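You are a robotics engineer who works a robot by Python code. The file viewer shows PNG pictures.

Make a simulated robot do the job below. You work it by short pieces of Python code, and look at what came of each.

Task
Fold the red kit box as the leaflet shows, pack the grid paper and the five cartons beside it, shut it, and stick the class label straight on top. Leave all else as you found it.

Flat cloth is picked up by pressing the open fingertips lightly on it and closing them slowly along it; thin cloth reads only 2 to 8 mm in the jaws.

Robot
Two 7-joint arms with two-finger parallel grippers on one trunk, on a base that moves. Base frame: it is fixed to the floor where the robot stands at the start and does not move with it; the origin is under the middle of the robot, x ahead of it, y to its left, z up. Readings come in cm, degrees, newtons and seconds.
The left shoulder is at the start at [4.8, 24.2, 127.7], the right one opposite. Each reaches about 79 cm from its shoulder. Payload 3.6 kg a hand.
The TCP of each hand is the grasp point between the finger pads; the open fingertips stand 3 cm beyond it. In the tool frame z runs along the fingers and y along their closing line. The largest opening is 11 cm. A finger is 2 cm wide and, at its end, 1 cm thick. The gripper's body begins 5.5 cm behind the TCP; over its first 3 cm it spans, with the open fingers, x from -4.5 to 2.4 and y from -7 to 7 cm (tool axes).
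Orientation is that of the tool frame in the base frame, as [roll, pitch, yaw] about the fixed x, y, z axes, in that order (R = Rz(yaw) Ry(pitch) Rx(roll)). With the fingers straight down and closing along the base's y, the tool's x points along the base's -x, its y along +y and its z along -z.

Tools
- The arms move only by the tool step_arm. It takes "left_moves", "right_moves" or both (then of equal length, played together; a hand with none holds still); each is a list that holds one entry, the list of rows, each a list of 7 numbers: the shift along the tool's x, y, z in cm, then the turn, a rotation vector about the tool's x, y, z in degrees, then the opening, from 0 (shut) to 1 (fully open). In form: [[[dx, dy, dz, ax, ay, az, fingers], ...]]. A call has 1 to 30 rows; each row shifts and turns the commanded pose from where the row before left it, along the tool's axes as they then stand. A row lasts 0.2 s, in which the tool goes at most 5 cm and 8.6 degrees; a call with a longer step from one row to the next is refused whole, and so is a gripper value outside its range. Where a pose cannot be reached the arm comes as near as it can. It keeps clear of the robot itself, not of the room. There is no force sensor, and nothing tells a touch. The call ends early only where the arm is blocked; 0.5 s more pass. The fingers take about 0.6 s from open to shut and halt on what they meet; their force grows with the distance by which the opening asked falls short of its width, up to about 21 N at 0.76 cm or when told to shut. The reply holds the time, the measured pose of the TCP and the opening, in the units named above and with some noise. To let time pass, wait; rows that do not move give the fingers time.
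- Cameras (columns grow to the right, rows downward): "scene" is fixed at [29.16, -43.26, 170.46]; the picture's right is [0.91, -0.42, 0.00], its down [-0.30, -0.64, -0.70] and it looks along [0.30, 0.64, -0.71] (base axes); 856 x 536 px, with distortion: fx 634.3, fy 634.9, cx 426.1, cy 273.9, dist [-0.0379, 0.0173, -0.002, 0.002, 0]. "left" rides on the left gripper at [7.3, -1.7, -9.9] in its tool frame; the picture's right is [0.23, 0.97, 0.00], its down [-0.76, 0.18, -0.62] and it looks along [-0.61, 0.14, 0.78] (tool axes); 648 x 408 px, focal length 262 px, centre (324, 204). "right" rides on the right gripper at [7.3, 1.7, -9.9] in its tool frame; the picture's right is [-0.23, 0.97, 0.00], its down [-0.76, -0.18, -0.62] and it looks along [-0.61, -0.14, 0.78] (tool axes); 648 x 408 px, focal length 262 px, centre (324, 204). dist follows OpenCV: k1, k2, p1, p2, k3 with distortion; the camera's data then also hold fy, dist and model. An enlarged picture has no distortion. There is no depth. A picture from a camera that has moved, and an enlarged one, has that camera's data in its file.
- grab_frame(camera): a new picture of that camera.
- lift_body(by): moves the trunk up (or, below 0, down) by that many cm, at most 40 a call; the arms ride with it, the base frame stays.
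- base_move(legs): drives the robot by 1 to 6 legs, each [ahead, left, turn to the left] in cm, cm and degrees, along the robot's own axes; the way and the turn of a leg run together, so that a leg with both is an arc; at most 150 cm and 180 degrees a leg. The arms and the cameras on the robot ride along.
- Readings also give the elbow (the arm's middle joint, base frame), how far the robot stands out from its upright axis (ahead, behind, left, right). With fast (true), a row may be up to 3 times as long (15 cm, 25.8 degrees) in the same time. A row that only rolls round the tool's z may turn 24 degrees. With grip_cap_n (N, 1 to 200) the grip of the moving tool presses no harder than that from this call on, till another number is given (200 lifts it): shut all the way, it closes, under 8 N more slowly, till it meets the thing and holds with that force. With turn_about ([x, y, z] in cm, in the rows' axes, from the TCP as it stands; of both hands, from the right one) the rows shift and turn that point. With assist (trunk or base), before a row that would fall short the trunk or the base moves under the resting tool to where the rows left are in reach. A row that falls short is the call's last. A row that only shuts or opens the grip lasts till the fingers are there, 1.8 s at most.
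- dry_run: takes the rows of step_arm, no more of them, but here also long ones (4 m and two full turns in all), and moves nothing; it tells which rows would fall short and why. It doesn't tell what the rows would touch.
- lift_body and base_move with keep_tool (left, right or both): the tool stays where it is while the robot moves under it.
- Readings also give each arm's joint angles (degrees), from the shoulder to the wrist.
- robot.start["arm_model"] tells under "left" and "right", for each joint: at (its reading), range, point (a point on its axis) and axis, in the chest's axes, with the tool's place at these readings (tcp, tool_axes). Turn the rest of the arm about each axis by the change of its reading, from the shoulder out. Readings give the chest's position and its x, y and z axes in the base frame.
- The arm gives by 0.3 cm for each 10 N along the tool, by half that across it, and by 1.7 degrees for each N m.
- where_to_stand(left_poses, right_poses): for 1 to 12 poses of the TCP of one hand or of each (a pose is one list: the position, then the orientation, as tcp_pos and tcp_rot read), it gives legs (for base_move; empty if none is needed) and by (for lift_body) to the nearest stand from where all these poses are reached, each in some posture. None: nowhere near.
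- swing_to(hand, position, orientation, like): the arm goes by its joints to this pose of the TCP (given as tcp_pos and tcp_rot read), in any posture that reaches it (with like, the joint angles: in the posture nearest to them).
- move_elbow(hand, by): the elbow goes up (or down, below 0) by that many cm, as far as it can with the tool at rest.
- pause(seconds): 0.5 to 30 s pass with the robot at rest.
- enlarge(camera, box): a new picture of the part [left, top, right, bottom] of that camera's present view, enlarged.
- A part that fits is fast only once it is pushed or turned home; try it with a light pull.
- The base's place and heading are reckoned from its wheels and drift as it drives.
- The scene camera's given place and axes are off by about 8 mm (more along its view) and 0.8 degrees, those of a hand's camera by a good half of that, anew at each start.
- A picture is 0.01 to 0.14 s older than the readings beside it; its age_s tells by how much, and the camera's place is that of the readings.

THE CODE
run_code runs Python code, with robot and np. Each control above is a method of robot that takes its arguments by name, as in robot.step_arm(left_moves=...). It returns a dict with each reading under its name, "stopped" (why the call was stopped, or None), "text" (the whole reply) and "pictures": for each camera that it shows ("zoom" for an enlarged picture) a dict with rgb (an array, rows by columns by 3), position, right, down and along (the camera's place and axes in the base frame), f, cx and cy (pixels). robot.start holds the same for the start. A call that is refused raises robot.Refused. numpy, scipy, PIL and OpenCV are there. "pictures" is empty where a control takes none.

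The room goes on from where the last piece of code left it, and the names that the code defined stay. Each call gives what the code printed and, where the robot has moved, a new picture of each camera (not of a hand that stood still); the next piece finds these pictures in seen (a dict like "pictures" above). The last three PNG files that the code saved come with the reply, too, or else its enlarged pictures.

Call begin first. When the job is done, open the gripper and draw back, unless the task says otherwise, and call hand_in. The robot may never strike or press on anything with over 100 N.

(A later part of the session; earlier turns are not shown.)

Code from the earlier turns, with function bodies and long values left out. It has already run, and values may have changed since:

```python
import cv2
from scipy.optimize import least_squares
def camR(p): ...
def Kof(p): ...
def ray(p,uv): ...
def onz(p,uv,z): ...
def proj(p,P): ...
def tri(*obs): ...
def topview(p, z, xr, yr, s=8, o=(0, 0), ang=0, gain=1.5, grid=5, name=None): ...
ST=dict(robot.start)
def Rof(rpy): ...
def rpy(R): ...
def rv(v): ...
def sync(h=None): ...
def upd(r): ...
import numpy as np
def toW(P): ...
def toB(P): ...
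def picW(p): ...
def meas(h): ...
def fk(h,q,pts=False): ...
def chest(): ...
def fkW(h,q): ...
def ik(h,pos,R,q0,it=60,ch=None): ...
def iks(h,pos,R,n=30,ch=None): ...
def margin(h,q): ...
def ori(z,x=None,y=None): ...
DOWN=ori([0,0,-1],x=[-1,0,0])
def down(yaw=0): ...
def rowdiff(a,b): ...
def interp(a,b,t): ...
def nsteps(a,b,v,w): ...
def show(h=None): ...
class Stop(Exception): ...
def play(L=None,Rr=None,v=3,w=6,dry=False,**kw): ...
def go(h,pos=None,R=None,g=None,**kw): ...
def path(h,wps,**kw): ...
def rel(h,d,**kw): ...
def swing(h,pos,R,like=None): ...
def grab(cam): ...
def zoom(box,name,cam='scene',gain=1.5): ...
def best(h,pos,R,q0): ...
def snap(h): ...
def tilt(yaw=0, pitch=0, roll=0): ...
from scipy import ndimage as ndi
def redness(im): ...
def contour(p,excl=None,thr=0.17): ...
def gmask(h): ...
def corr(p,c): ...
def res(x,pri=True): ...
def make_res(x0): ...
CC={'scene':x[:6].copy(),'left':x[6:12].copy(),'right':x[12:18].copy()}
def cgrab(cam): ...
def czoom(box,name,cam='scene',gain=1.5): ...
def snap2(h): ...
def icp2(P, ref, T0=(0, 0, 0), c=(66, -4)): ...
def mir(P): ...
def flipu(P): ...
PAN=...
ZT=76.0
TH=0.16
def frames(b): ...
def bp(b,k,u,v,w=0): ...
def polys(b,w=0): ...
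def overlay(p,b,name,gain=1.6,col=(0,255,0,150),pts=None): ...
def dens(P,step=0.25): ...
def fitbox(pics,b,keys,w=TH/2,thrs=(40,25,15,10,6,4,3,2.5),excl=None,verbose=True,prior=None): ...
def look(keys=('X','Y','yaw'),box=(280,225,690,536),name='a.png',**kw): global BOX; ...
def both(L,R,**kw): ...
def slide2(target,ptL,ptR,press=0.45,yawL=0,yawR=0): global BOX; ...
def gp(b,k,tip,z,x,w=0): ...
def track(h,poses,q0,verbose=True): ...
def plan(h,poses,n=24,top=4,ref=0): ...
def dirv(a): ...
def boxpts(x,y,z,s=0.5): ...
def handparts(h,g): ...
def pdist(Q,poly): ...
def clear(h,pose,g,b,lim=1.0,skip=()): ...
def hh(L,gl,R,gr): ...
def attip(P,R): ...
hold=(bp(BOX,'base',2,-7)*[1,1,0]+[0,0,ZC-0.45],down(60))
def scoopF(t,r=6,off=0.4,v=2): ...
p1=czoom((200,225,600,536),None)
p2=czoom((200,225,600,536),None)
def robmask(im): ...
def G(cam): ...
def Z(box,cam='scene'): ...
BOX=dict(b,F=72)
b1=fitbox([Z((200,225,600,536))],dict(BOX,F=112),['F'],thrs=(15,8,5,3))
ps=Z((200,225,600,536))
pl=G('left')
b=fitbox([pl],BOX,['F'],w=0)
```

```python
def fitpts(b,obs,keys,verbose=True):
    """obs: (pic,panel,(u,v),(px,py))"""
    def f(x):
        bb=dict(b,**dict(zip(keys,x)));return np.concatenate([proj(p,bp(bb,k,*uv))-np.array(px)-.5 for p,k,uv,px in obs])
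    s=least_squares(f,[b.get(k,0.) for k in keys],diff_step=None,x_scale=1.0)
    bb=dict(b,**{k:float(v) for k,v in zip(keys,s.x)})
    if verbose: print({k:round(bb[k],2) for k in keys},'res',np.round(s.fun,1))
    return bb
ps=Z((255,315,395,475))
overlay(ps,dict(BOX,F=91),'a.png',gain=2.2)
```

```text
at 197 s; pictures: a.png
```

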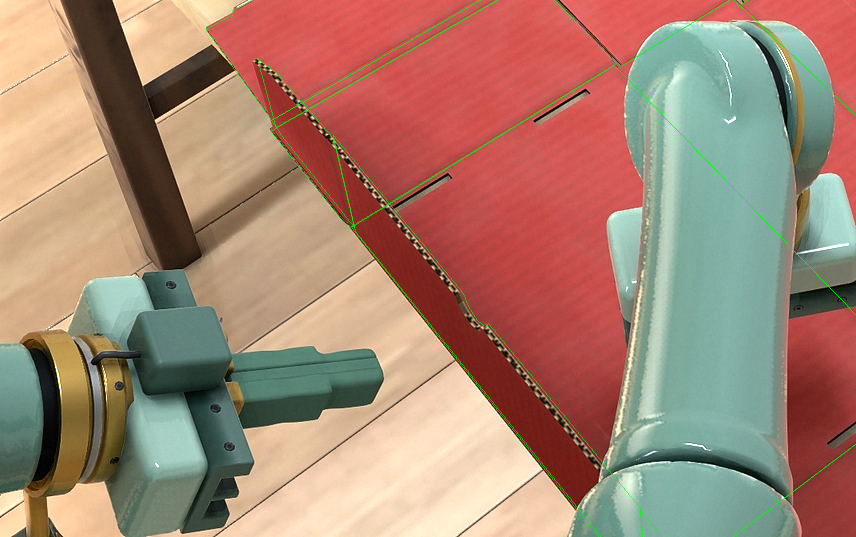

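```python
BOX['F']=90
rel('right',[0,0,3],v=1.5); go('right',[48,-12,97]); go('right',[42,-28,97],DOWN)
path('left',[([33,8,86],tilt(-10,40),0),([42,14,96],tilt(0,10),0)])
go('right',[37,-30,98],DOWN);go('left',[37,16,98],DOWN)
r=upd(robot.base_move(legs=[[14,0,-0.5]])); print(r['robot x, y, heading'],r['stands out']); sync()
r=upd(robot.lift_body(by=-6)); print(toW(r['chest position'])); sync(); show()
pl=G('left');pr=G('right');ps=Z((220,225,650,536))
b=fitbox([ps],BOX,['X','Y','yaw'],thrs=(8,5,3))
bl=fitbox([pl],b,['X','Y','yaw'],thrs=(8,5,3));br=fitbox([pr],b,['X','Y','yaw'],thrs=(8,5,3))
overlay(pl,b,'a.png');overlay(pr,b,'b.png'); BOX=b
```

```text
[8.81, 2.78, 17.1] [47.7, 32.3, 49.2, 58.5]
[ 16.13  -0.05 113.97]
left pos [50.95 15.51 92.06] z [-0.  0. -1.] x [-1.    0.01  0.  ] gap 0.0 err [0. 0. 0.] 0.0 deg q [ 106   42 -100  122  120  -99  109]
right pos [ 50.79 -30.47  92.33] z [ 0.01 -0.   -1.  ] x [-1.    0.01 -0.01] gap 0.0 err [0. 0. 0.] 0.0 deg q [  84   69  -75  124  121 -113   92]
{'X': 48.54, 'Y': -0.66, 'yaw': -3.19} res 0.59 used [0.86]
{'X': 48.84, 'Y': -0.95, 'yaw': -2.9} res 0.46 used [0.87]
{'X': 48.89, 'Y': -0.59, 'yaw': -3.03} res 0.20 used [0.83]
at 211 s; pictures: scene, right, left, a.png, b.png
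```

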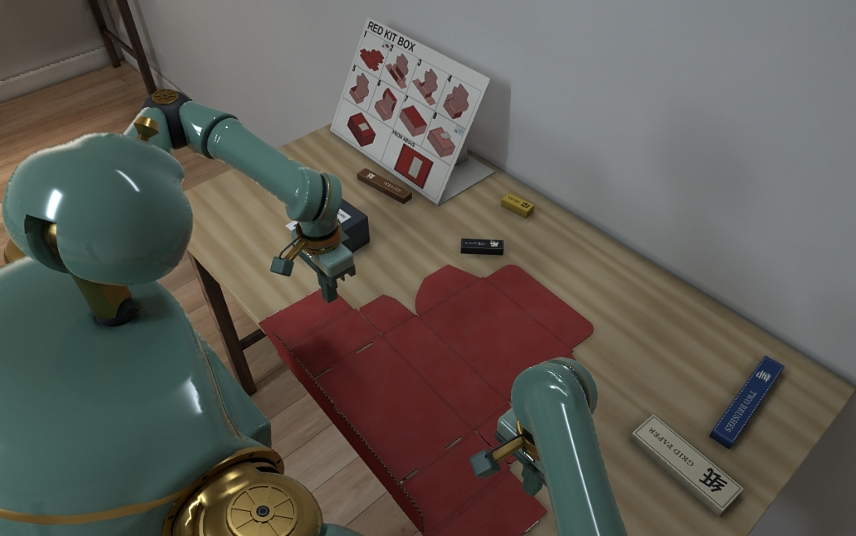

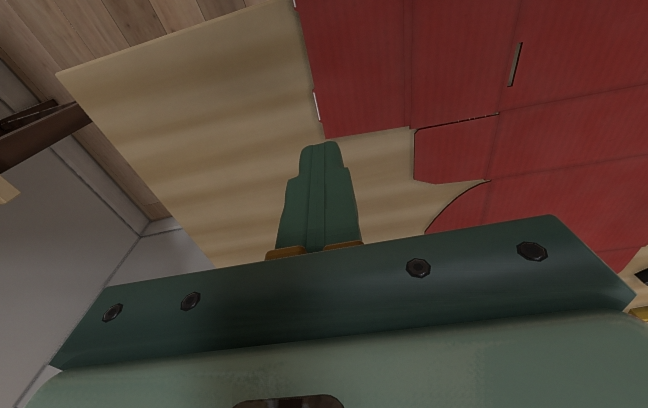

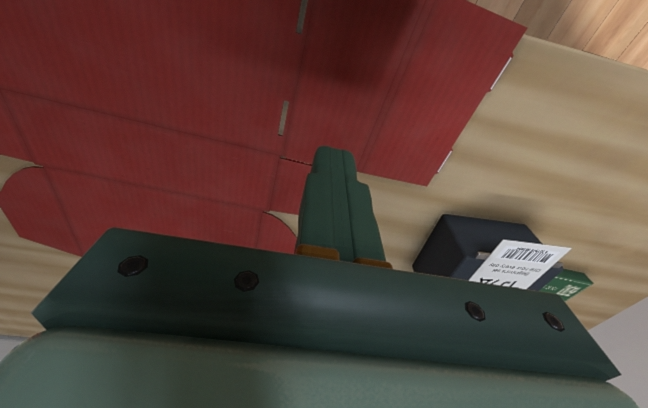

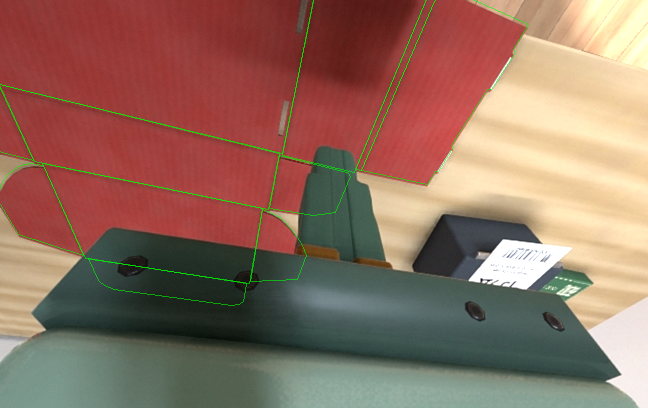

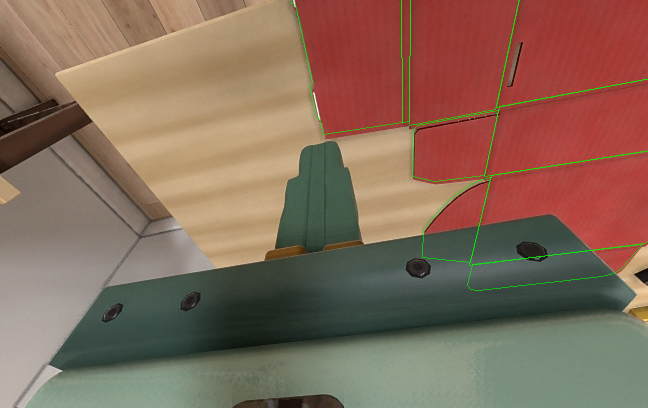

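```python
SOFF=np.array([0.32,-0.1,0.2]); EDGE=42.6+0.32
def soff(p):
    R=rv([0,0,SOFF[2]]);c=np.array([48,0,0.]);q=dict(p);q['position']=R@(p['position']-c)+c+[SOFF[0],SOFF[1],0]
    for k in ('right','down','along'): q[k]=R@p[k]
    return q
def cgrab(cam):
    p=corr(grab(cam),CC[cam]);return soff(p) if cam=='scene' else p
def czoom(box,name,cam='scene',gain=1.5):
    p=corr(zoom(box,name,cam,gain),CC[cam]);return soff(p) if cam=='scene' else p
BOX=fitbox([Z((220,225,650,536))],BOX,['X','Y','yaw'],thrs=(8,5,3))
slide2({'X':45.2,'Y':-0.5,'yaw':0.7},(4.5,11),(4.5,-11))
both([([50,12,92],DOWN)],[([52,-33,92],DOWN)])
ps=Z((200,225,640,536)); BOX=fitbox([ps],BOX,['X','Y','yaw'],thrs=(15,8,5,3)); overlay(ps,BOX,'a.png')
```

```text
{'X': 48.82, 'Y': -0.7, 'yaw': -3.13} res 0.70 used [0.86]
left pos [54.15  9.96 79.27] z [-0. -0. -1.] x [-1.    0.05 -0.  ] gap 0.0 err [ 0.24 -0.08  0.45] 0.2 deg q [  88   29 -102  103  100  -89  101]
right pos [ 52.77 -12.16  79.37] z [ 0. -0. -1.] x [-1.    0.06 -0.  ] gap 0.0 err [ 0.06 -0.23  0.55] 0.2 deg q [  72   33  -84  108   98 -106  111]
left pos [49.94 10.53 79.3 ] z [ 0.   -0.01 -1.  ] x [-1.   -0.01 -0.  ] gap 0.0 err [ 0.38 -0.03  0.48] 0.4 deg q [  88   31 -105  113   97  -89  113]
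right pos [ 50.13 -11.62  79.23] z [ 0.01  0.   -1.  ] x [-1.   -0.01 -0.01] gap 0.0 err [ 0.3  -0.17  0.41] 0.4 deg q [  72   34  -86  114   97 -107  113]
{'X': 45.94, 'Y': -0.6, 'yaw': 0.76} res 0.49 used [0.87]
at 219 s; pictures: scene, right, left, a.png
```

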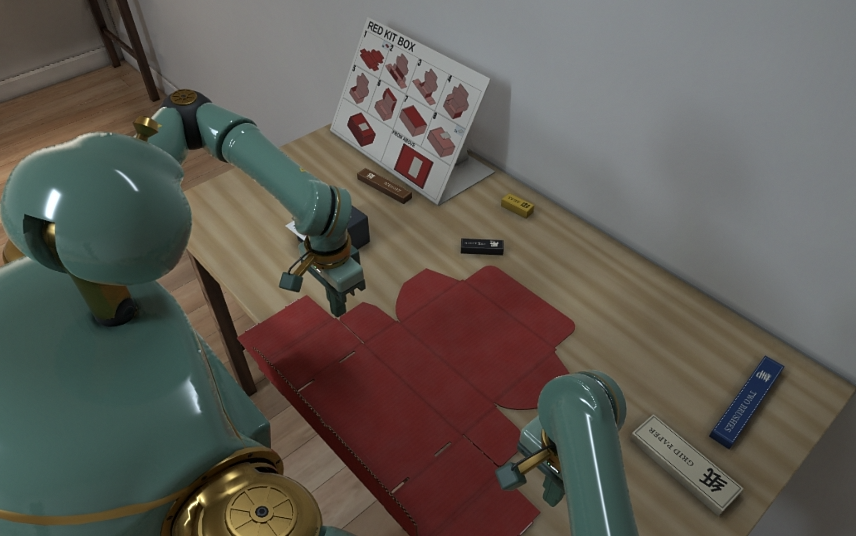

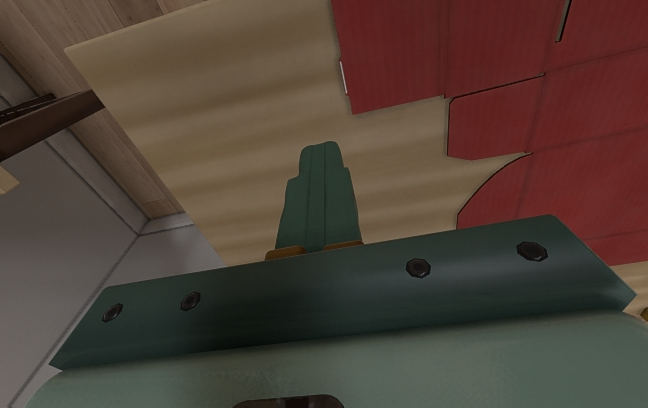

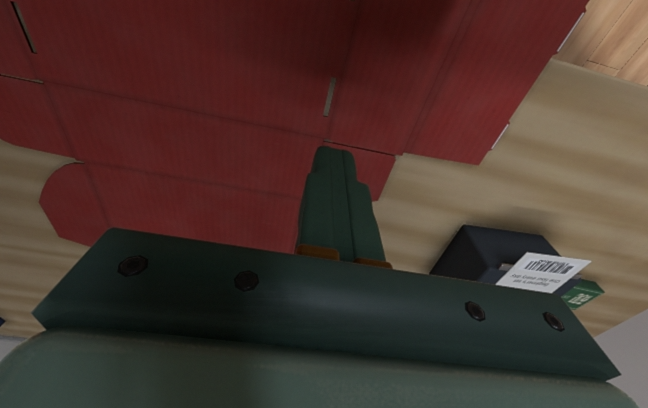

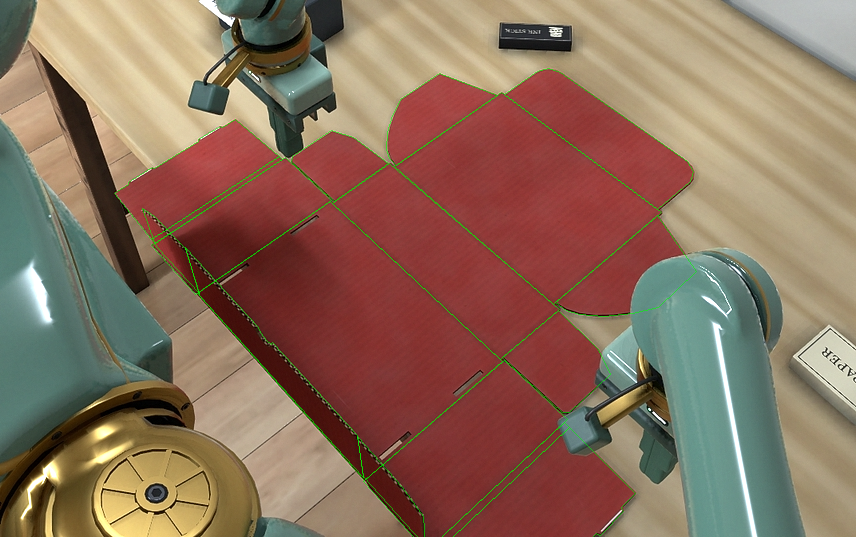

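```python
def seesaw(b,a):
    d=b['X']-EDGE;return dict(b,pitch=a,X=EDGE+d*np.cos(np.radians(a)),Z=ZT+TH/2+d*np.sin(np.radians(a)))
def fingerpose(P,R,g,side,zt=3.1):
    """pose such that the pad face of finger (side=+1/-1) at its tip is at P"""
    return np.array(P,float)-R@np.array([0,side*g*5.5,zt]),R
def sdir(yaw,dip): return np.array([np.cos(np.radians(yaw))*np.cos(np.radians(dip)),np.sin(np.radians(yaw))*np.cos(np.radians(dip)),-np.sin(np.radians(dip))])
Rin=ori(sdir(105,15),x=dirv(15))
tipin=bp(BOX,'base',16.0,-11.3);tipin[2]=ZT+1.45
pin=fingerpose(tipin,Rin,1,+1); pre=(pin[0]-7*np.array(dirv(105)),Rin)
bs=dict(seesaw(BOX,18),B=-12,Lid=-6)
print(pin[0],clear('right',pin,1,bs,1.5),clear('right',pre,1,bs,1.5),clear('right',pre,1,BOX,1.5))
def backpose(t,g,dip,b=None):
    R,tt=frames(dict(b or BOX,B=t))['B'];Rl=ori(sdir(105,dip),x=dirv(15))
    return fingerpose(R@np.array([16.0,-11.3,-0.1])+tt,R@Rl,g,+1)
TS=[10,20,30,45,60,75,90,105,115]
def bpar(t): return np.interp(t,[10,45,75],[1,0.7,0.2]),np.interp(t,[10,45],[15,0])
PB=[backpose(t,*bpar(t)) for t in TS]
holdL=attip(bp(BOX,'base',1.5,0,0.2),tilt(0,30))
for t,pz in zip(TS,PB): print(t,pz[0],clear('right',pz,bpar(t)[0],dict(BOX,B=t)),clear('left',holdL,1,dict(BOX,B=t),skip=['base']),hh(holdL,1,pz,bpar(t)[0]))
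Qs=plan('right',[pre,pin]+PB,n=30)
track('right',[(np.array([56,-30,90.]),down(60)),(np.array([60,-27,86.]),interp((0,down(60)),(0,Rin),0.5)[1]),pre,pin]+PB,ST['right_joint angles']);
```

```text
[ 62.49 -13.2   83.56] {'f+:BR': 1.3, 'f+:table': 0.5, 'body:BR': 0.4, 'body:DR': 0.8} {'f+:table': 0.5} {'f+:BR': 0.5, 'f+:table': 0.5}
10 [ 61.35 -13.21  83.33] {'f+:B': 0.0, 'f+:BR': 0.0, 'f+:Lid': 0.1, 'f+:DR': 0.0, 'f+:table': 0.1} {'f+:table': -0.2, 'f-:table': -0.2} 13.5
20 [ 60.34 -13.75  83.84] {'f+:B': 0.0, 'f+:BR': 0.0, 'f+:Lid': 0.1, 'f+:DR': 0.0, 'body:BR': 0.1} {'f+:table': -0.2, 'f-:table': -0.2} 12.1
30 [ 59.33 -14.2   84.17] {'f+:B': 0.0, 'f+:BR': 0.0, 'f+:Lid': 0.0, 'f+:DR': 0.1, 'body:BR': 0.4} {'f+:table': -0.2, 'f-:table': -0.2} 10.9
45 [ 57.92 -14.73  84.43] {'f+:B': 0.1, 'f+:BR': 0.1, 'f+:Lid': 0.1, 'f+:DR': 0.1, 'body:BR': 0.3, 'cam:DR': 0.6} {'f+:table': -0.2, 'f-:table': -0.2} 9.5
60 [ 56.84 -14.75  84.24] {'f+:B': 0.1, 'f+:BR': 0.1, 'f+:Lid': 0.1, 'f+:DR': 0.1, 'body:BR': 0.3, 'cam:DR': 0.7} {'f+:table': -0.2, 'f-:table': -0.2} 9.0
75 [ 55.99 -14.76  84.12] {'f+:B': 0.1, 'f+:BR': 0.1, 'f+:Lid': 0.1, 'f+:DR': 0.1, 'body:BR': 0.2, 'cam:DR': 0.6} {'f+:table': -0.2, 'f-:table': -0.2} 8.7
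90 [ 53.88 -14.79  84.13] {'f+:B': 0.1, 'f+:BR': 0.1, 'f+:Lid': 0.1, 'f+:DR': 0.1, 'body:BR': 0.2, 'cam:DR': 0.6} {'f+:table': -0.2, 'f-:table': -0.2} 7.3
105 [ 51.83 -14.82  83.6 ] {'f+:B': 0.1, 'f+:BR': 0.1, 'f+:Lid': 0.1, 'f+:DR': 0.1, 'body:BR': 0.2, 'cam:DR': 0.6} {'f+:table': -0.2, 'f-:table': -0.2} 5.9
115 [ 50.57 -14.83  82.96] {'f+:B': 0.1, 'f+:BR': 0.1, 'f+:Lid': 0.1, 'f+:DR': 0.1, 'body:BR': 0.2, 'cam:DR': 0.6} {'f+:table': -0.2, 'f-:table': -0.2} 4.9
m 37 [  59   25  -36   40 -109  126  -59] [  38   28  -24   74 -101  108  -77] [  10   31  -11  105 -100   83 -128] elbow [ 41.14 -35.99  96.01] [ 20.6  -40.    86.69]
m 37 [ 61  28 -46  40 -98 121 -58] [ 41  32 -33  74 -90 101 -77] [  13   38  -18  105  -90   74 -127] elbow [ 41.37 -36.85  96.92] [ 21.48 -42.88  88.7 ]
m 34 [ 73  32 -86  40 -59 109 -61] [ 60  44 -72  74 -53  82 -84] [  34   58  -55  105  -52   48 -138] elbow [ 42.89 -38.45 100.87] [ 26.82 -49.42  97.16]
m 29 [  56   21  -20   40 -129  134  -63] [  35   19  -10   74 -120  121  -81] [   9   21   -1  105 -115   98 -132] elbow [ 41.01 -34.38  94.87] [ 20.02 -35.23  84.38]
0 [  78   60  -70  112  118 -115   27] e 0.0 elbow [ 35.03 -49.91 107.64] wrist [ 55.99 -29.99 109.  ]
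1 [ 47  65 -48 103 116 -62 -83] e 0.0 elbow [ 28.72 -51.51 102.45] wrist [ 54.77 -39.2   99.59]
2 [  60   26  -41   40  162 -123 -152] e 0.0 elbow [ 41.26 -36.41  96.46] wrist [ 69.06 -37.68  88.48]
3 [  54   26  -41   56  153 -108 -152] e 0.0 elbow [ 39.27 -36.09  93.86] wrist [ 67.24 -30.92  88.48]
4 [  49   28  -38   65  147 -103 -160] e 0.0 elbow [ 37.45 -37.3   92.79] wrist [ 65.42 -30.88  88.99]
5 [  45   29  -34   69  147 -102 -168] e 0.0 elbow [ 35.81 -38.01  91.81] wrist [ 63.91 -31.73  88.81]
6 [  39   23  -19   72  143 -112 -170] e 0.0 elbow [ 34.02 -35.81  89.29] wrist [ 62.75 -32.39  88.46]
7 [  34   13   -1   74  142 -133 -170] e 0.0 elbow [ 32.77 -31.22  86.89] wrist [ 61.64 -33.03  87.9 ]
8 [  31    3   13   81  141 -150 -170] e 0.0 elbow [ 31.51 -26.55  85.46] wrist [ 59.55 -33.06  88.5 ]
9 [  30   -4   21   87  145 -162 -170] e 1.5 elbow [ 30.61 -23.21  84.97] wrist [ 57.53 -33.09  88.88]
10 [  26   -7   24   95  149 -162 -170] e 6.0 elbow [ 28.38 -21.62  84.19] wrist [ 54.41 -33.27  89.12]
11 [  22   -9   27  100  156 -162 -170] e 11.2 elbow [ 26.42 -20.66  83.68] wrist [ 51.79 -33.71  88.61]
12 [  20   -9   28  101  162 -162 -170] e 14.8 elbow [ 25.31 -20.57  83.4 ] wrist [ 50.45 -34.18  87.92]
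at 219 s; pictures: none, as the robot has not moved
```

```python
FY=108;FT=(16.0,-12.0)
Rin=ori(sdir(FY,15),x=dirv(FY-90))
tipin=bp(BOX,'base',*FT);tipin[2]=ZT+1.45
pin=fingerpose(tipin,Rin,1,+1); pre=(pin[0]-6*np.array(dirv(FY)),Rin)
def backpose(t,g,dip,b=None):
    R,tt=frames(dict(b or BOX,B=t))['B'];Rl=ori(sdir(FY,dip),x=dirv(FY-90))
    return fingerpose(R@np.array([FT[0],FT[1],-0.1])+tt,R@Rl,g,+1)
print(clear('right',pin,1,bs,1.5),clear('right',backpose(90,.2,0),.2,dict(BOX,B=90),1.5))
hi=(pre[0]+[-3,-2,14],Rin)
q=best('right',hi[0],hi[1],[73,32,-86,50,-59,109,-61])
go('right',[54,-33,100])
swing('right',hi[0],hi[1],q)
go('right',pre[0]+[0,0,2.5],Rin,1.0); show('right')
def sawpose(a,dz=0):
    R,t=frames(seesaw(BOX,a))['base'];Rt=R@tilt(0,-6)
    return attip(R@np.array([-6.9,0,0.2+dz])+t,Rt)
for a in (0,18): print(sawpose(a)[0],clear('left',sawpose(a),1,seesaw(BOX,a),1.2))
s0=sawpose(0)
track('left',[(s0[0]+[1,0,10],s0[1]),s0,sawpose(18)],ST['left_joint angles'])
path('left',[(s0[0]+[1.5,0,11],s0[1],1.0),(s0[0]+[0.3,0,1],s0[1])]); show('left')
```

```text
{'f+:table': 0.5, 'body:BR': 0.8, 'body:DR': 0.9} {'f+:B': 0.1, 'f+:BR': 0.1, 'f+:Lid': 0.1, 'f+:DR': 0.1, 'body:BR': 0.7, 'cam:DR': 0.6}
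right ik [ 83  50 -82  70 -56 103 -40] 0.01 elbow [ 39.47 -46.23 107.27]
right pos [ 61.64 -21.59  97.52] z [-0.3   0.92 -0.26] x [0.95 0.31 0.  ] gap 0.0 err [ 0.21 -0.   -0.04] 0.2 deg q [ 82  50 -80  70 -57 103 -39]
right pos [ 64.34 -19.58  85.94] z [-0.3   0.92 -0.26] x [0.95 0.31 0.  ] gap 10.99 err [-0.1   0.01 -0.12] 0.2 deg q [ 75  33 -84  42 -63 113 -60]
[39.36 -0.68 79.36] {'f+:base': 0.1, 'f+:F': 0.9, 'f-:base': 0.1, 'f-:F': 0.9, 'body:F': 0.7}
[38.52 -0.69 78.1 ] {'f+:base': 0.1, 'f+:F': 0.9, 'f-:base': 0.1, 'f-:F': 0.9, 'body:F': 0.7}
0 [ 103   10 -102  120  119  -91  137] e 0.0 elbow [ 49.29  26.8  114.24] wrist [ 42.34  -0.65 108.26]
1 [  90    9 -110  115  101  -87  135] e 0.0 elbow [ 48.55  26.11 106.59] wrist [41.34 -0.66 98.26]
2 [  92    1 -120  122   84  -93  159] e 0.0 elbow [ 48.74  22.08 107.47] wrist [34.57 -0.74 96.69]
left pos [39.8  -0.5  80.44] z [-0.11 -0.   -0.99] x [-0.99 -0.02  0.11] gap 10.94 err [0.14 0.18 0.08] 0.4 deg q [  92    9 -110  115  104  -87  135]
at 229 s; pictures: scene, right, left
```

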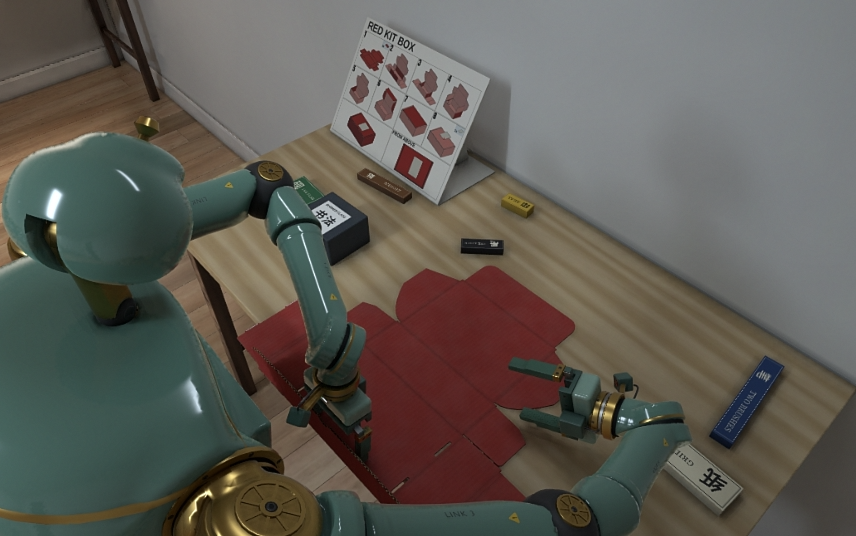

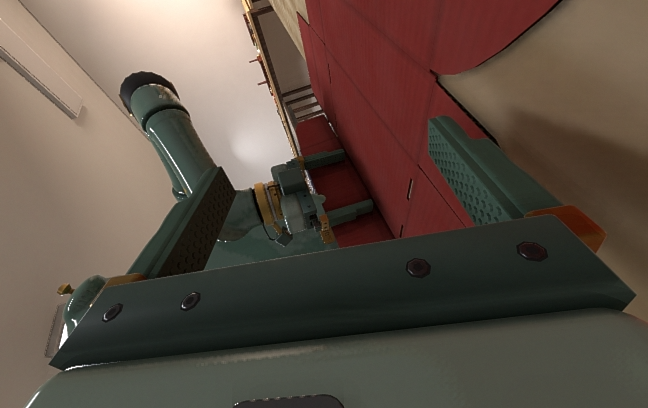

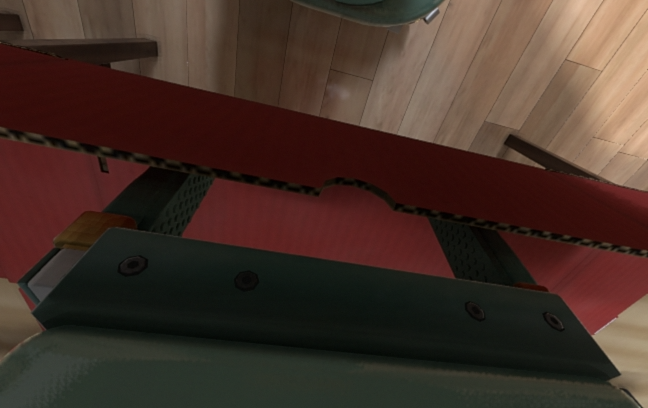

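```python
go('right',pre[0]-0.7*np.array(dirv(FY)),Rin,v=1)
path('left',[sawpose(0)]+[sawpose(a,-0.1) for a in (3,6,9,12,15,18)],v=0.4,w=1.5); show()
ps=Z((200,200,640,536)); pr=G('right')
b=fitbox([ps],dict(seesaw(BOX,18),B=-12,Lid=-6),['X','Y','Z','yaw','pitch','B','Lid'])
overlay(ps,b,'a.png'); print(bp(b,'B',17,-13),bp(b,'BR',16.5,-18),bp(b,'DR',18.2,-14.9))
```

```text
left pos [38.72 -0.75 78.26] z [ 0.2  -0.   -0.98] x [-0.98 -0.02 -0.2 ] gap 10.94 err [ 0.17 -0.06  0.25] 0.3 deg q [  91    2 -118  122   85  -95  158]
right pos [ 64.48 -20.08  83.58] z [-0.3   0.92 -0.26] x [0.95 0.31 0.  ] gap 10.99 err [-0.17  0.17  0.02] 0.3 deg q [ 74  28 -86  32 -65 119 -68]
{'X': 45.96, 'Y': -0.63, 'Z': 76.82, 'yaw': 0.91, 'pitch': 15.62, 'B': -4.03, 'Lid': 0.4} res 0.31 used [0.69]
[ 62.67 -13.37  80.84] [ 62.26 -18.37  80.74] [ 63.87 -15.25  81.08]
at 234 s; pictures: scene, right, left, a.png
```

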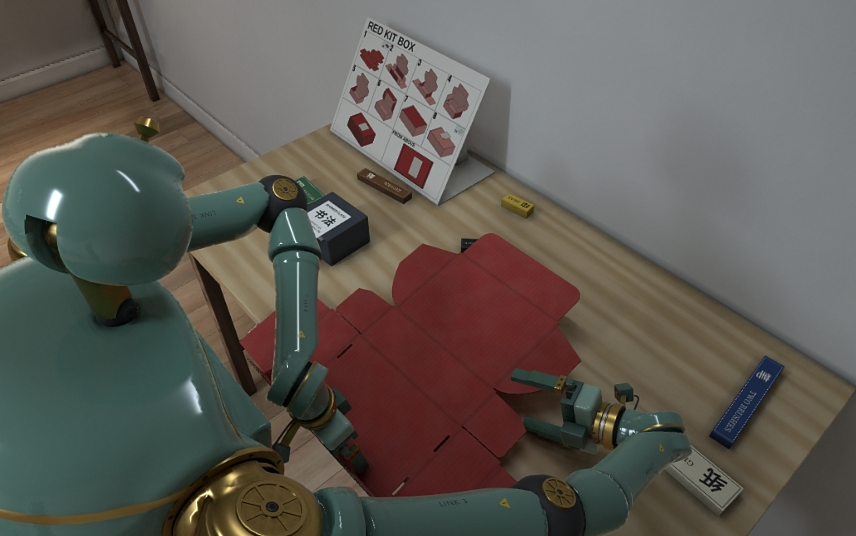

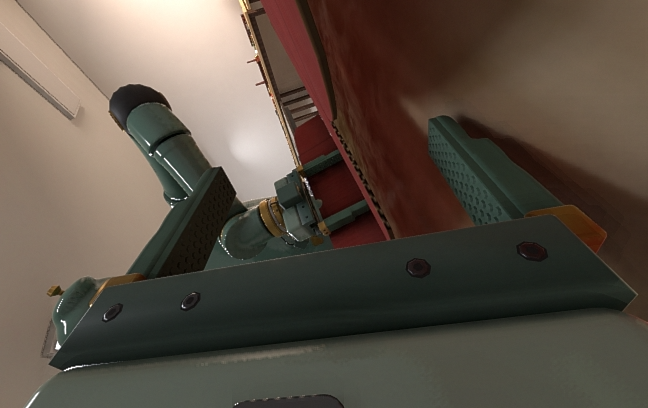

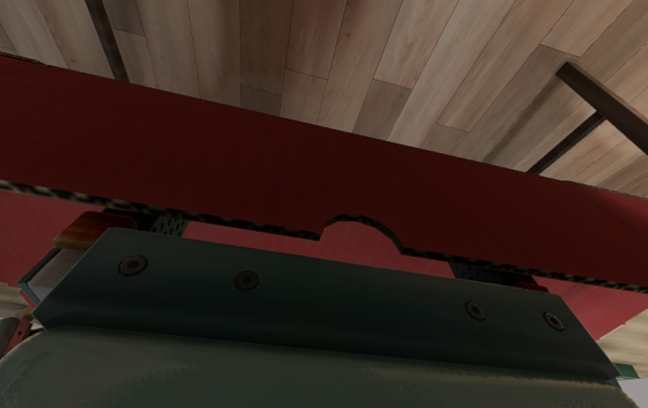

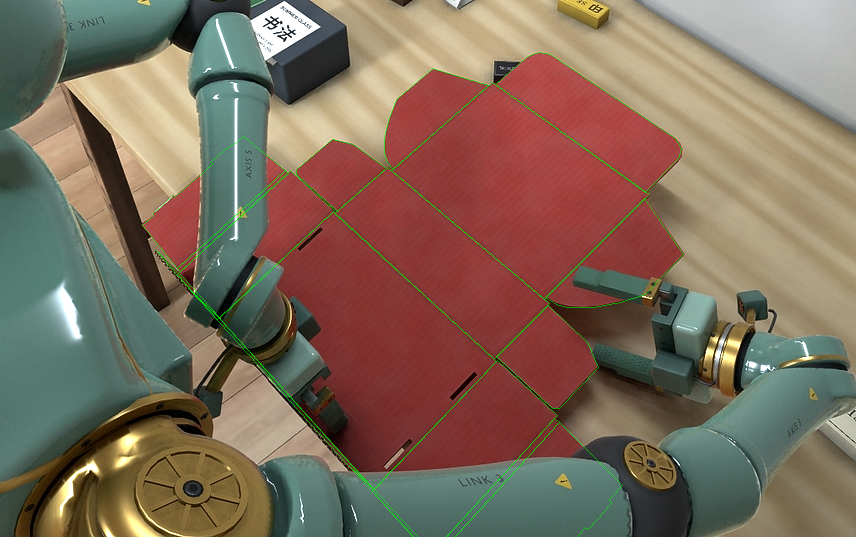

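```python
go('right',pin[0],Rin,v=1)
path('left',[sawpose(a,-0.1) for a in (15,12,9)]+[sawpose(6,1.0)],v=0.5,w=2)
rel('left',[1.5,0,4],v=1.5)
holdL=attip(bp(BOX,'base',3.0,-1.5,0.08+0.55),tilt(0.8,35))
for t in (90,105,115,120): print(t,clear('left',holdL,1,dict(BOX,B=t),1.5,skip=['base']),hh(holdL,1,backpose(t,.2,0),.2))
ps=Z((200,200,640,536))
b=fitbox([ps],dict(BOX,pitch=3,B=3,Z=76.3),['X','Y','Z','yaw','pitch','roll','B','Lid'])
overlay(ps,b,'a.png'); show()
```

```text
90 {'f+:table': 0.1, 'f-:table': 0.1, 'cam:F': 0.3} 5.8
105 {'f+:table': 0.1, 'f-:table': 0.1, 'cam:F': 0.3} 4.5
115 {'f+:table': 0.1, 'f-:table': 0.1, 'cam:F': 0.3} 3.5
120 {'f+:table': 0.1, 'f-:table': 0.1, 'body:Lid': 1.1, 'cam:F': 0.3} 3.2
{'X': 45.62, 'Y': -0.54, 'Z': 77.97, 'yaw': 0.26, 'pitch': 2.94, 'roll': -3.47, 'B': -7.65, 'Lid': 3.51} res 0.50 used [0.69]
left pos [40.93 -0.77 84.02] z [-0. -0. -1.] x [-1.   -0.02  0.  ] gap 10.94 err [ 0.5  -0.08  0.05] 0.3 deg q [  98    8 -108  120  104  -90  141]
right pos [ 62.65 -13.99  83.55] z [-0.3   0.92 -0.26] x [0.95 0.31 0.  ] gap 10.99 err [ 0.07 -0.11 -0.01] 0.3 deg q [ 71  32 -81  52 -60  98 -50]
at 239 s; pictures: scene, right, left, a.png
```

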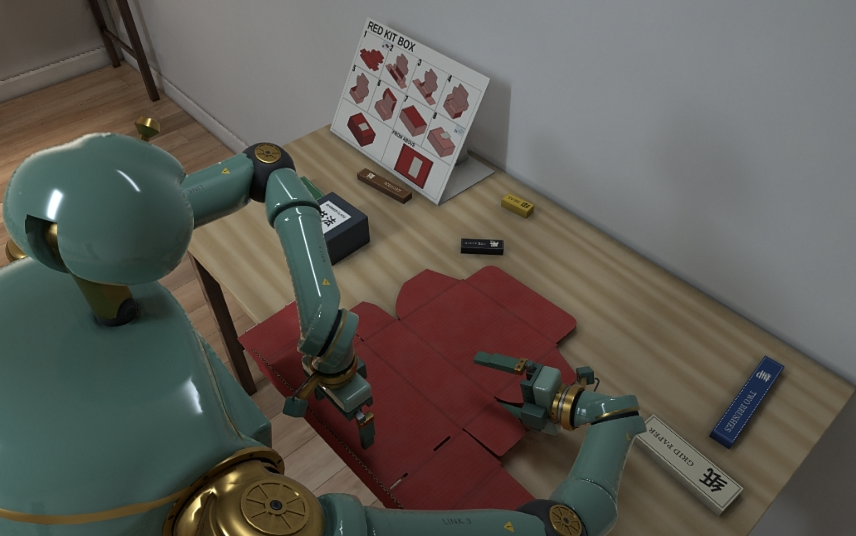

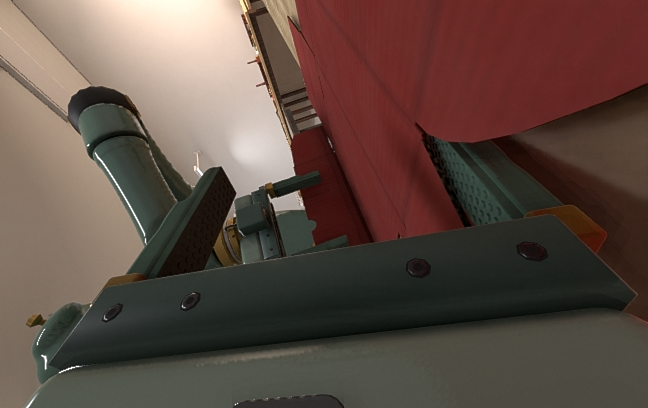

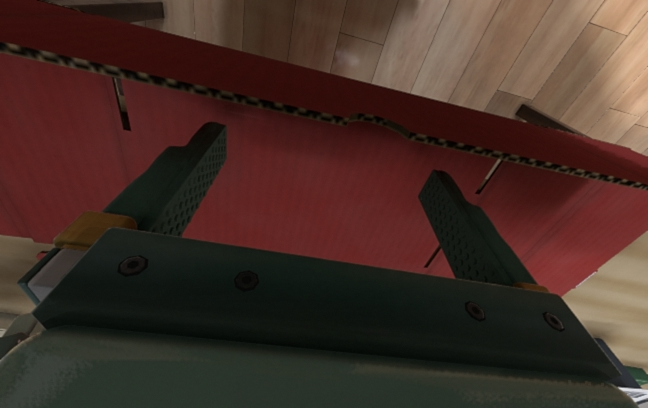

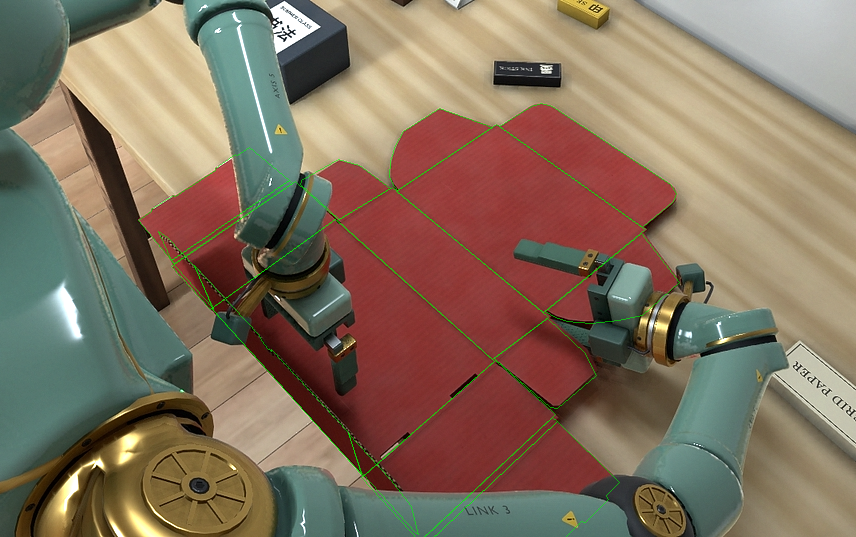

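```python
BOX.update(X=45.8,Y=-0.55,yaw=0.4)
for u,pit in ((1.5,25),(2,27),(2,30),(1,28),(1,22)):
    hl=attip(bp(BOX,'base',u,-1.5,0.08+np.sin(np.radians(pit))),tilt(0.4,pit))
    print(u,pit,clear('left',hl,1,dict(BOX,B=115),2.5,skip=['base']),hh(hl,1,backpose(115,.2,0),.2))
pit=27;holdL=attip(bp(BOX,'base',1.7,-1.5,0.15+np.sin(np.radians(pit))),tilt(0.4,pit))
path('left',[(holdL[0]+[0,0,7],tilt(0,5)),(holdL[0]+[0,0,4],holdL[1])])
go('left',holdL[0]+[0,0,-0.6],v=0.6); show('left')
path('right',[backpose(t,*bpar(t))+(bpar(t)[0],) for t in (14,20,25,30,35,40,45)],v=0.8,w=3); show()
ps=Z((200,170,640,536))
b=fitbox([ps],dict(BOX,B=45),['X','Y','yaw','B','Lid'])
overlay(ps,b,'a.png')
```

```text
1.5 25 {'f+:table': 0.2, 'f-:table': 0.2, 'body:Lid': 1.9, 'cam:F': 0.7, 'wrist:Lid': 2.2, 'wrist:T': 2.2} 3.8
2 27 {'f+:table': 0.2, 'f-:table': 0.2, 'body:Lid': 1.8, 'cam:F': 0.4, 'wrist:Lid': 2.3, 'wrist:T': 2.5} 3.7
2 30 {'f+:table': 0.2, 'f-:table': 0.2, 'body:Lid': 2.3, 'cam:F': 0.8} 3.8
1 28 {'f+:table': 0.2, 'f-:table': 0.2, 'body:F': 2.3, 'cam:F': 1.5} 4.3
1 22 {'f+:table': 0.2, 'f-:table': 0.2, 'body:Lid': 1.5, 'cam:F': 1.1, 'wrist:Lid': 1.5, 'wrist:T': 1.1} 4.0
left pos [46.64 -2.09 79.58] z [ 0.46 -0.   -0.89] x [-0.89 -0.   -0.46] gap 10.94 err [ 0.53 -0.04  0.73] 0.7 deg q [  95    0 -120  115   77  -98  158]
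left pos [46.43 -2.17 79.7 ] z [ 0.46 -0.   -0.89] x [-0.89  0.01 -0.46] gap 10.94 err [ 0.33 -0.12  0.85] 0.9 deg q [  96    0 -120  116   77  -98  158]
right pos [ 57.91 -15.51  84.69] z [-0.22  0.95 -0.22] x [0.67 0.31 0.67] gap 7.83 err [ 0.1  -0.09  0.15] 0.4 deg q [ 60  44 -70  74 -58  85 -82]
{'X': 45.55, 'Y': -0.28, 'yaw': -0.63, 'B': 39.41, 'Lid': 1.29} res 0.67 used [0.48]
at 247 s; pictures: scene, right, left, a.png
```

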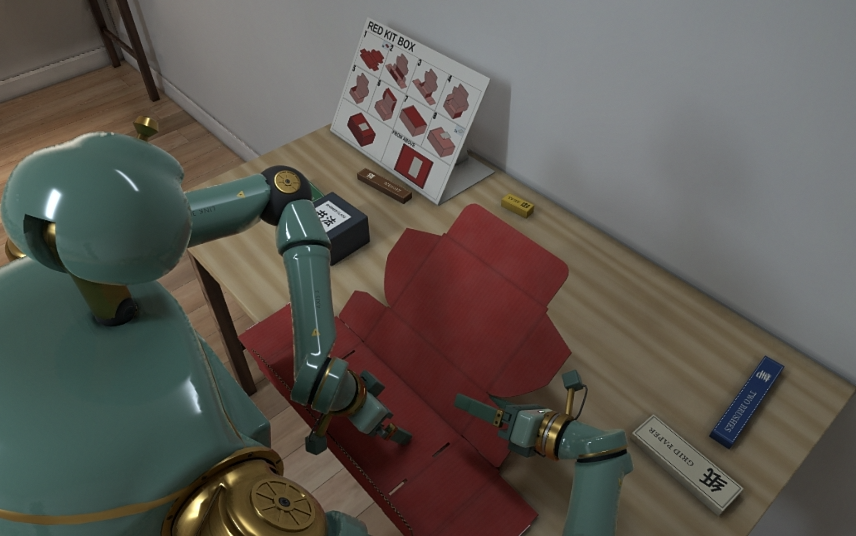

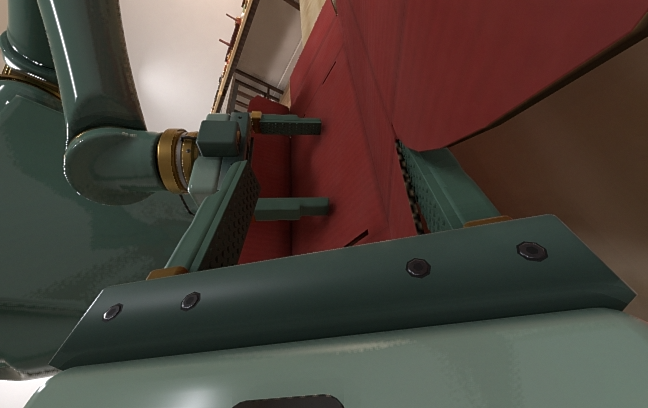

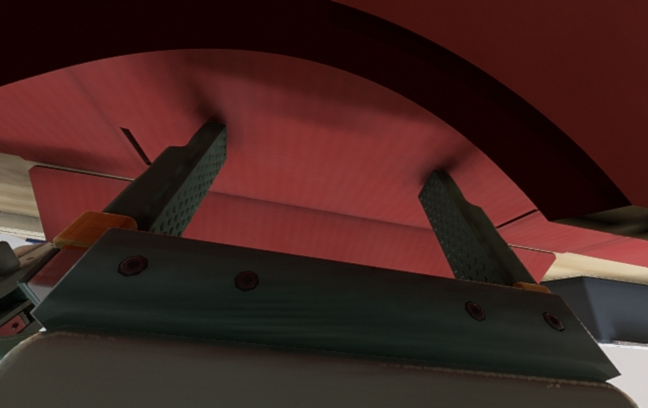

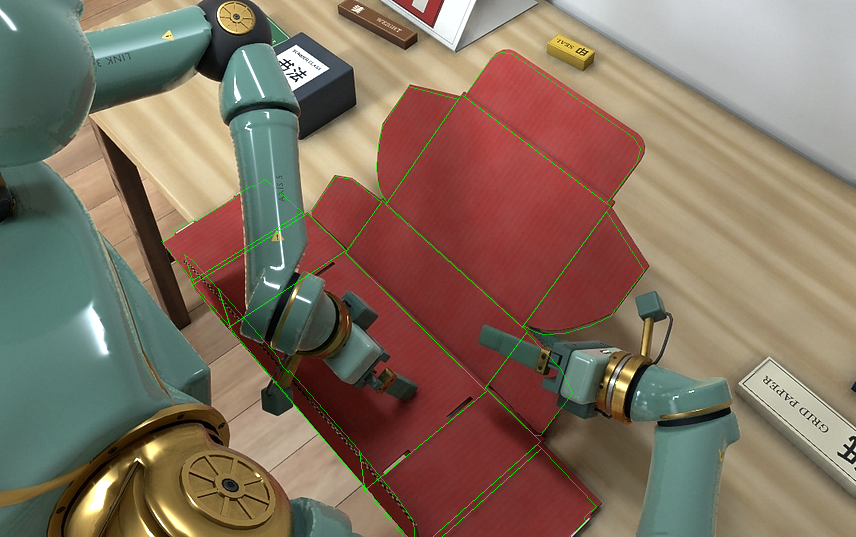

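```python
def armclear(h,q,b,rad=5):
    P=fkW(h,q)[2];pts=np.vstack([np.linspace(P[1],P[3],12),np.linspace(P[3],P[4],5),np.linspace(P[4],P[5],10)])
    o={}
    for k,(R,t) in frames(b).items():
        d=pdist((pts-t)@R,PAN[k][3]).min()-rad
        if d<4: o[k]=round(float(d),1)
    return o
r=upd(robot.move_elbow(hand='left',by=-13)); print(toW(r['left_elbow'])); show()
print(armclear('left',ST['left_joint angles'],dict(BOX,B=115)))
```

```text
[43.88 26.21 96.23]
left pos [46.42 -2.17 79.74] z [ 0.46 -0.   -0.89] x [-0.89  0.01 -0.46] gap 10.93 err [ 0.32 -0.12  0.89] 0.8 deg q [  69    9  -98  116   74 -126  148]
right pos [ 57.89 -15.46  84.69] z [-0.22  0.95 -0.22] x [0.67 0.31 0.67] gap 7.82 err [ 0.08 -0.05  0.15] 0.3 deg q [ 61  45 -72  74 -56  85 -83]
{'Lid': -2.2, 'DL': -3.6, 'T': -1.1}
at 248 s; pictures: scene
```

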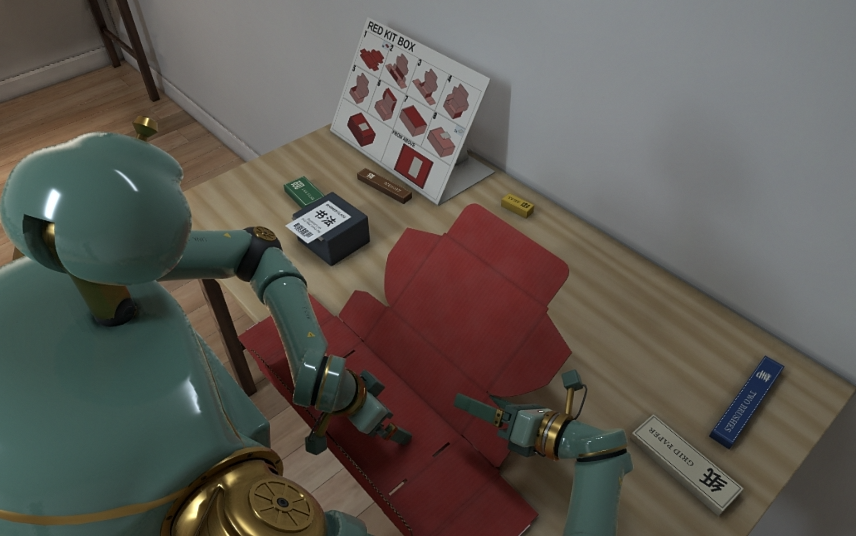

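```python
r=upd(robot.move_elbow(hand='left',by=-7)); print(toW(r['left_elbow'])); show()
for t in (105,110,115): print(t,armclear('left',ST['left_joint angles'],dict(BOX,B=t),rad=4.5))
print(fkW('left',ST['left_joint angles'])[2])
```

```text
[37.93 26.21 89.18]
left pos [46.42 -2.17 79.71] z [ 0.46 -0.   -0.89] x [-0.89  0.01 -0.46] gap 10.94 err [ 0.32 -0.12  0.86] 0.8 deg q [  50    9  -81  116   66 -138  138]
right pos [ 57.87 -15.51  84.66] z [-0.22  0.95 -0.22] x [0.67 0.31 0.67] gap 7.8 err [ 0.06 -0.09  0.12] 0.3 deg q [ 61  45 -72  74 -56  85 -83]
105 {'F': 2.6, 'FL': 2.0}
110 {'F': 2.6, 'FL': 2.0}
115 {'F': 2.6, 'FL': 2.0, 'Lid': 2.2, 'DL': 3.2, 'T': 2.2}
[[ 17.98  17.3  113.7 ]
 [ 17.97  24.1  113.7 ]
 [ 23.73  25.51 106.45]
 [ 37.78  25.97  89.49]
 [ 39.    16.42  90.34]
 [ 37.61  -2.1   96.55]
 [ 40.13  -2.11  91.66]]
at 249 s; pictures: scene
```

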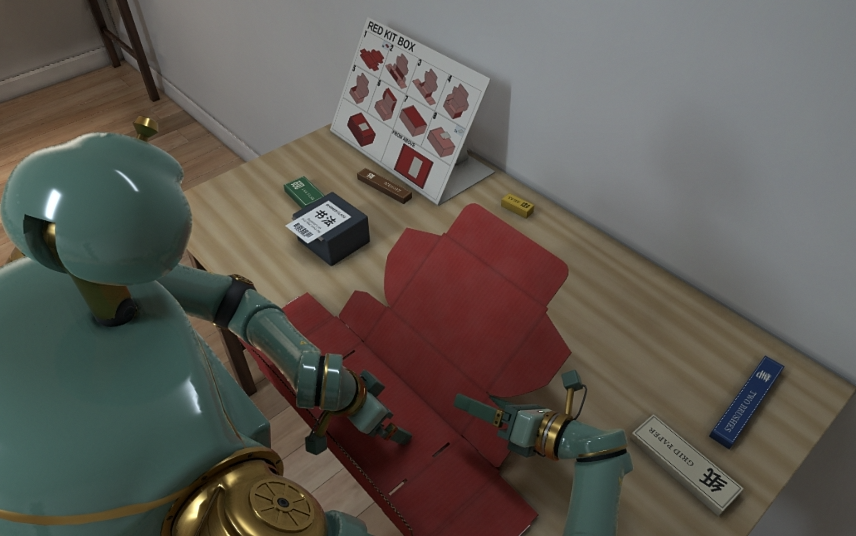

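```python
BOX.update(X=45.7,Y=-0.45,yaw=0)
path('right',[backpose(t,*bpar(t))+(bpar(t)[0],) for t in (50,60,70,80,90,100)],v=0.8,w=3); show()
ps=Z((200,120,640,536))
b=fitbox([ps],dict(BOX,B=97),['X','Y','yaw','B','Lid'])
overlay(ps,b,'a.png')
```

```text
left pos [46.42 -2.17 79.27] z [ 0.46 -0.   -0.89] x [-0.89  0.   -0.46] gap 10.94 err [ 0.32 -0.12  0.42] 0.8 deg q [  49    9  -81  115   66 -138  138]
right pos [ 52.02 -15.5   84.14] z [ 0.05  0.95 -0.3 ] x [-0.17  0.31  0.94] gap 2.28 err [-0.02 -0.1   0.15] 0.2 deg q [  41   59  -58  104  -57   52 -117]
{'X': 45.58, 'Y': -0.33, 'yaw': -0.56, 'B': 100.39, 'Lid': -9.65} res 0.52 used [0.55]
at 254 s; pictures: scene, right, a.png
```

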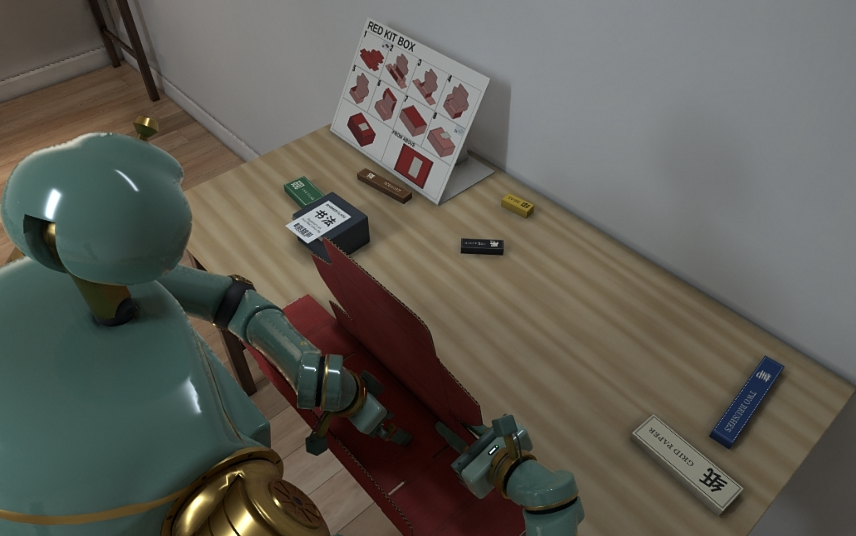

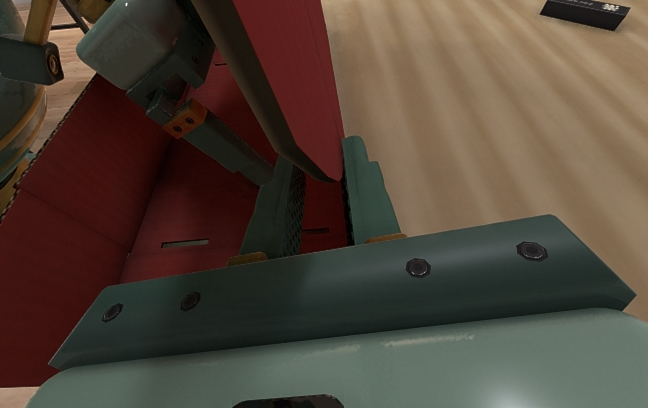

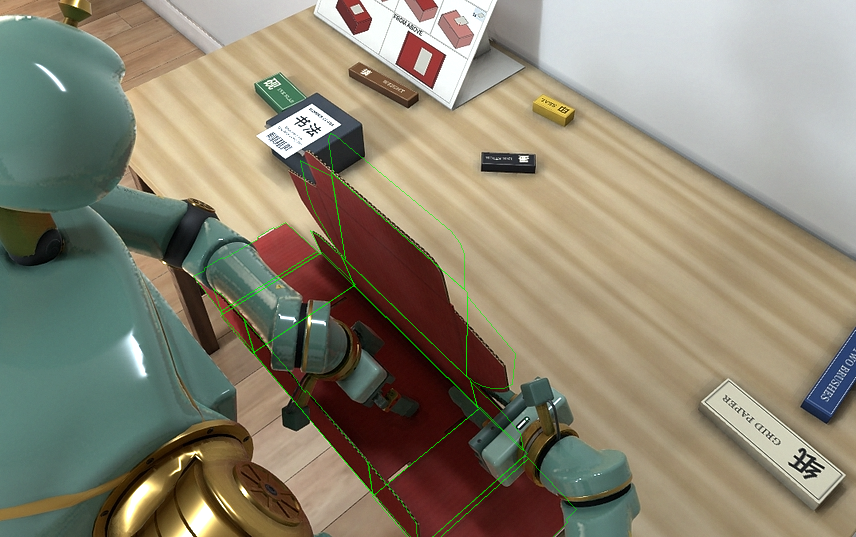

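```python
b=fitbox([ps],dict(BOX,B=100,Lid=0,X=45.58,Y=-0.33,yaw=-0.56),['B'],thrs=(12,8,5,3))
BOX.update(X=45.58,Y=-0.33,yaw=-0.56)
path('right',[backpose(t,*bpar(t))+(bpar(t)[0],) for t in (105,109,113)],v=0.8,w=3); show()
ps=Z((200,150,600,536))
b=fitbox([ps],dict(BOX,B=113),['B'],thrs=(12,8,5,3))
overlay(ps,b,'a.png')
robot.pause(seconds=22)
path('right',[backpose(t,0.4,0)+(0.4,) for t in (105,95,85,78)],v=0.8,w=3); show()
ps=Z((200,150,600,536))
b=fitbox([ps],dict(BOX,B=90),['B'],thrs=(20,12,8,5,3))
overlay(ps,b,'b.png')
```

```text
{'B': 99.68} res 0.63 used [0.69]
left pos [46.42 -2.17 79.27] z [ 0.46 -0.   -0.89] x [-0.89  0.   -0.46] gap 10.94 err [ 0.32 -0.12  0.42] 0.7 deg q [  49    9  -81  115   66 -138  138]
right pos [ 50.01 -15.29  83.39] z [ 0.13  0.95 -0.28] x [-0.37  0.31  0.88] gap 2.29 err [-0.04  0.03  0.15] 0.3 deg q [  32   61  -53  109  -55   44 -130]
{'B': 114.41} res 0.71 used [0.67]
left pos [46.42 -2.17 79.27] z [ 0.46 -0.   -0.89] x [-0.89  0.   -0.46] gap 10.94 err [ 0.32 -0.12  0.42] 0.6 deg q [  49    9  -81  115   66 -138  138]
right pos [ 53.75 -15.41  84.54] z [-0.06  0.95 -0.3 ] x [0.2  0.31 0.93] gap 4.39 err [-0.08 -0.05 -0.01] 0.2 deg q [  50   55  -64   96  -58   63 -100]
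{'B': 90.7} res 0.69 used [0.75]
at 281 s; pictures: scene, right, a.png, b.png
```

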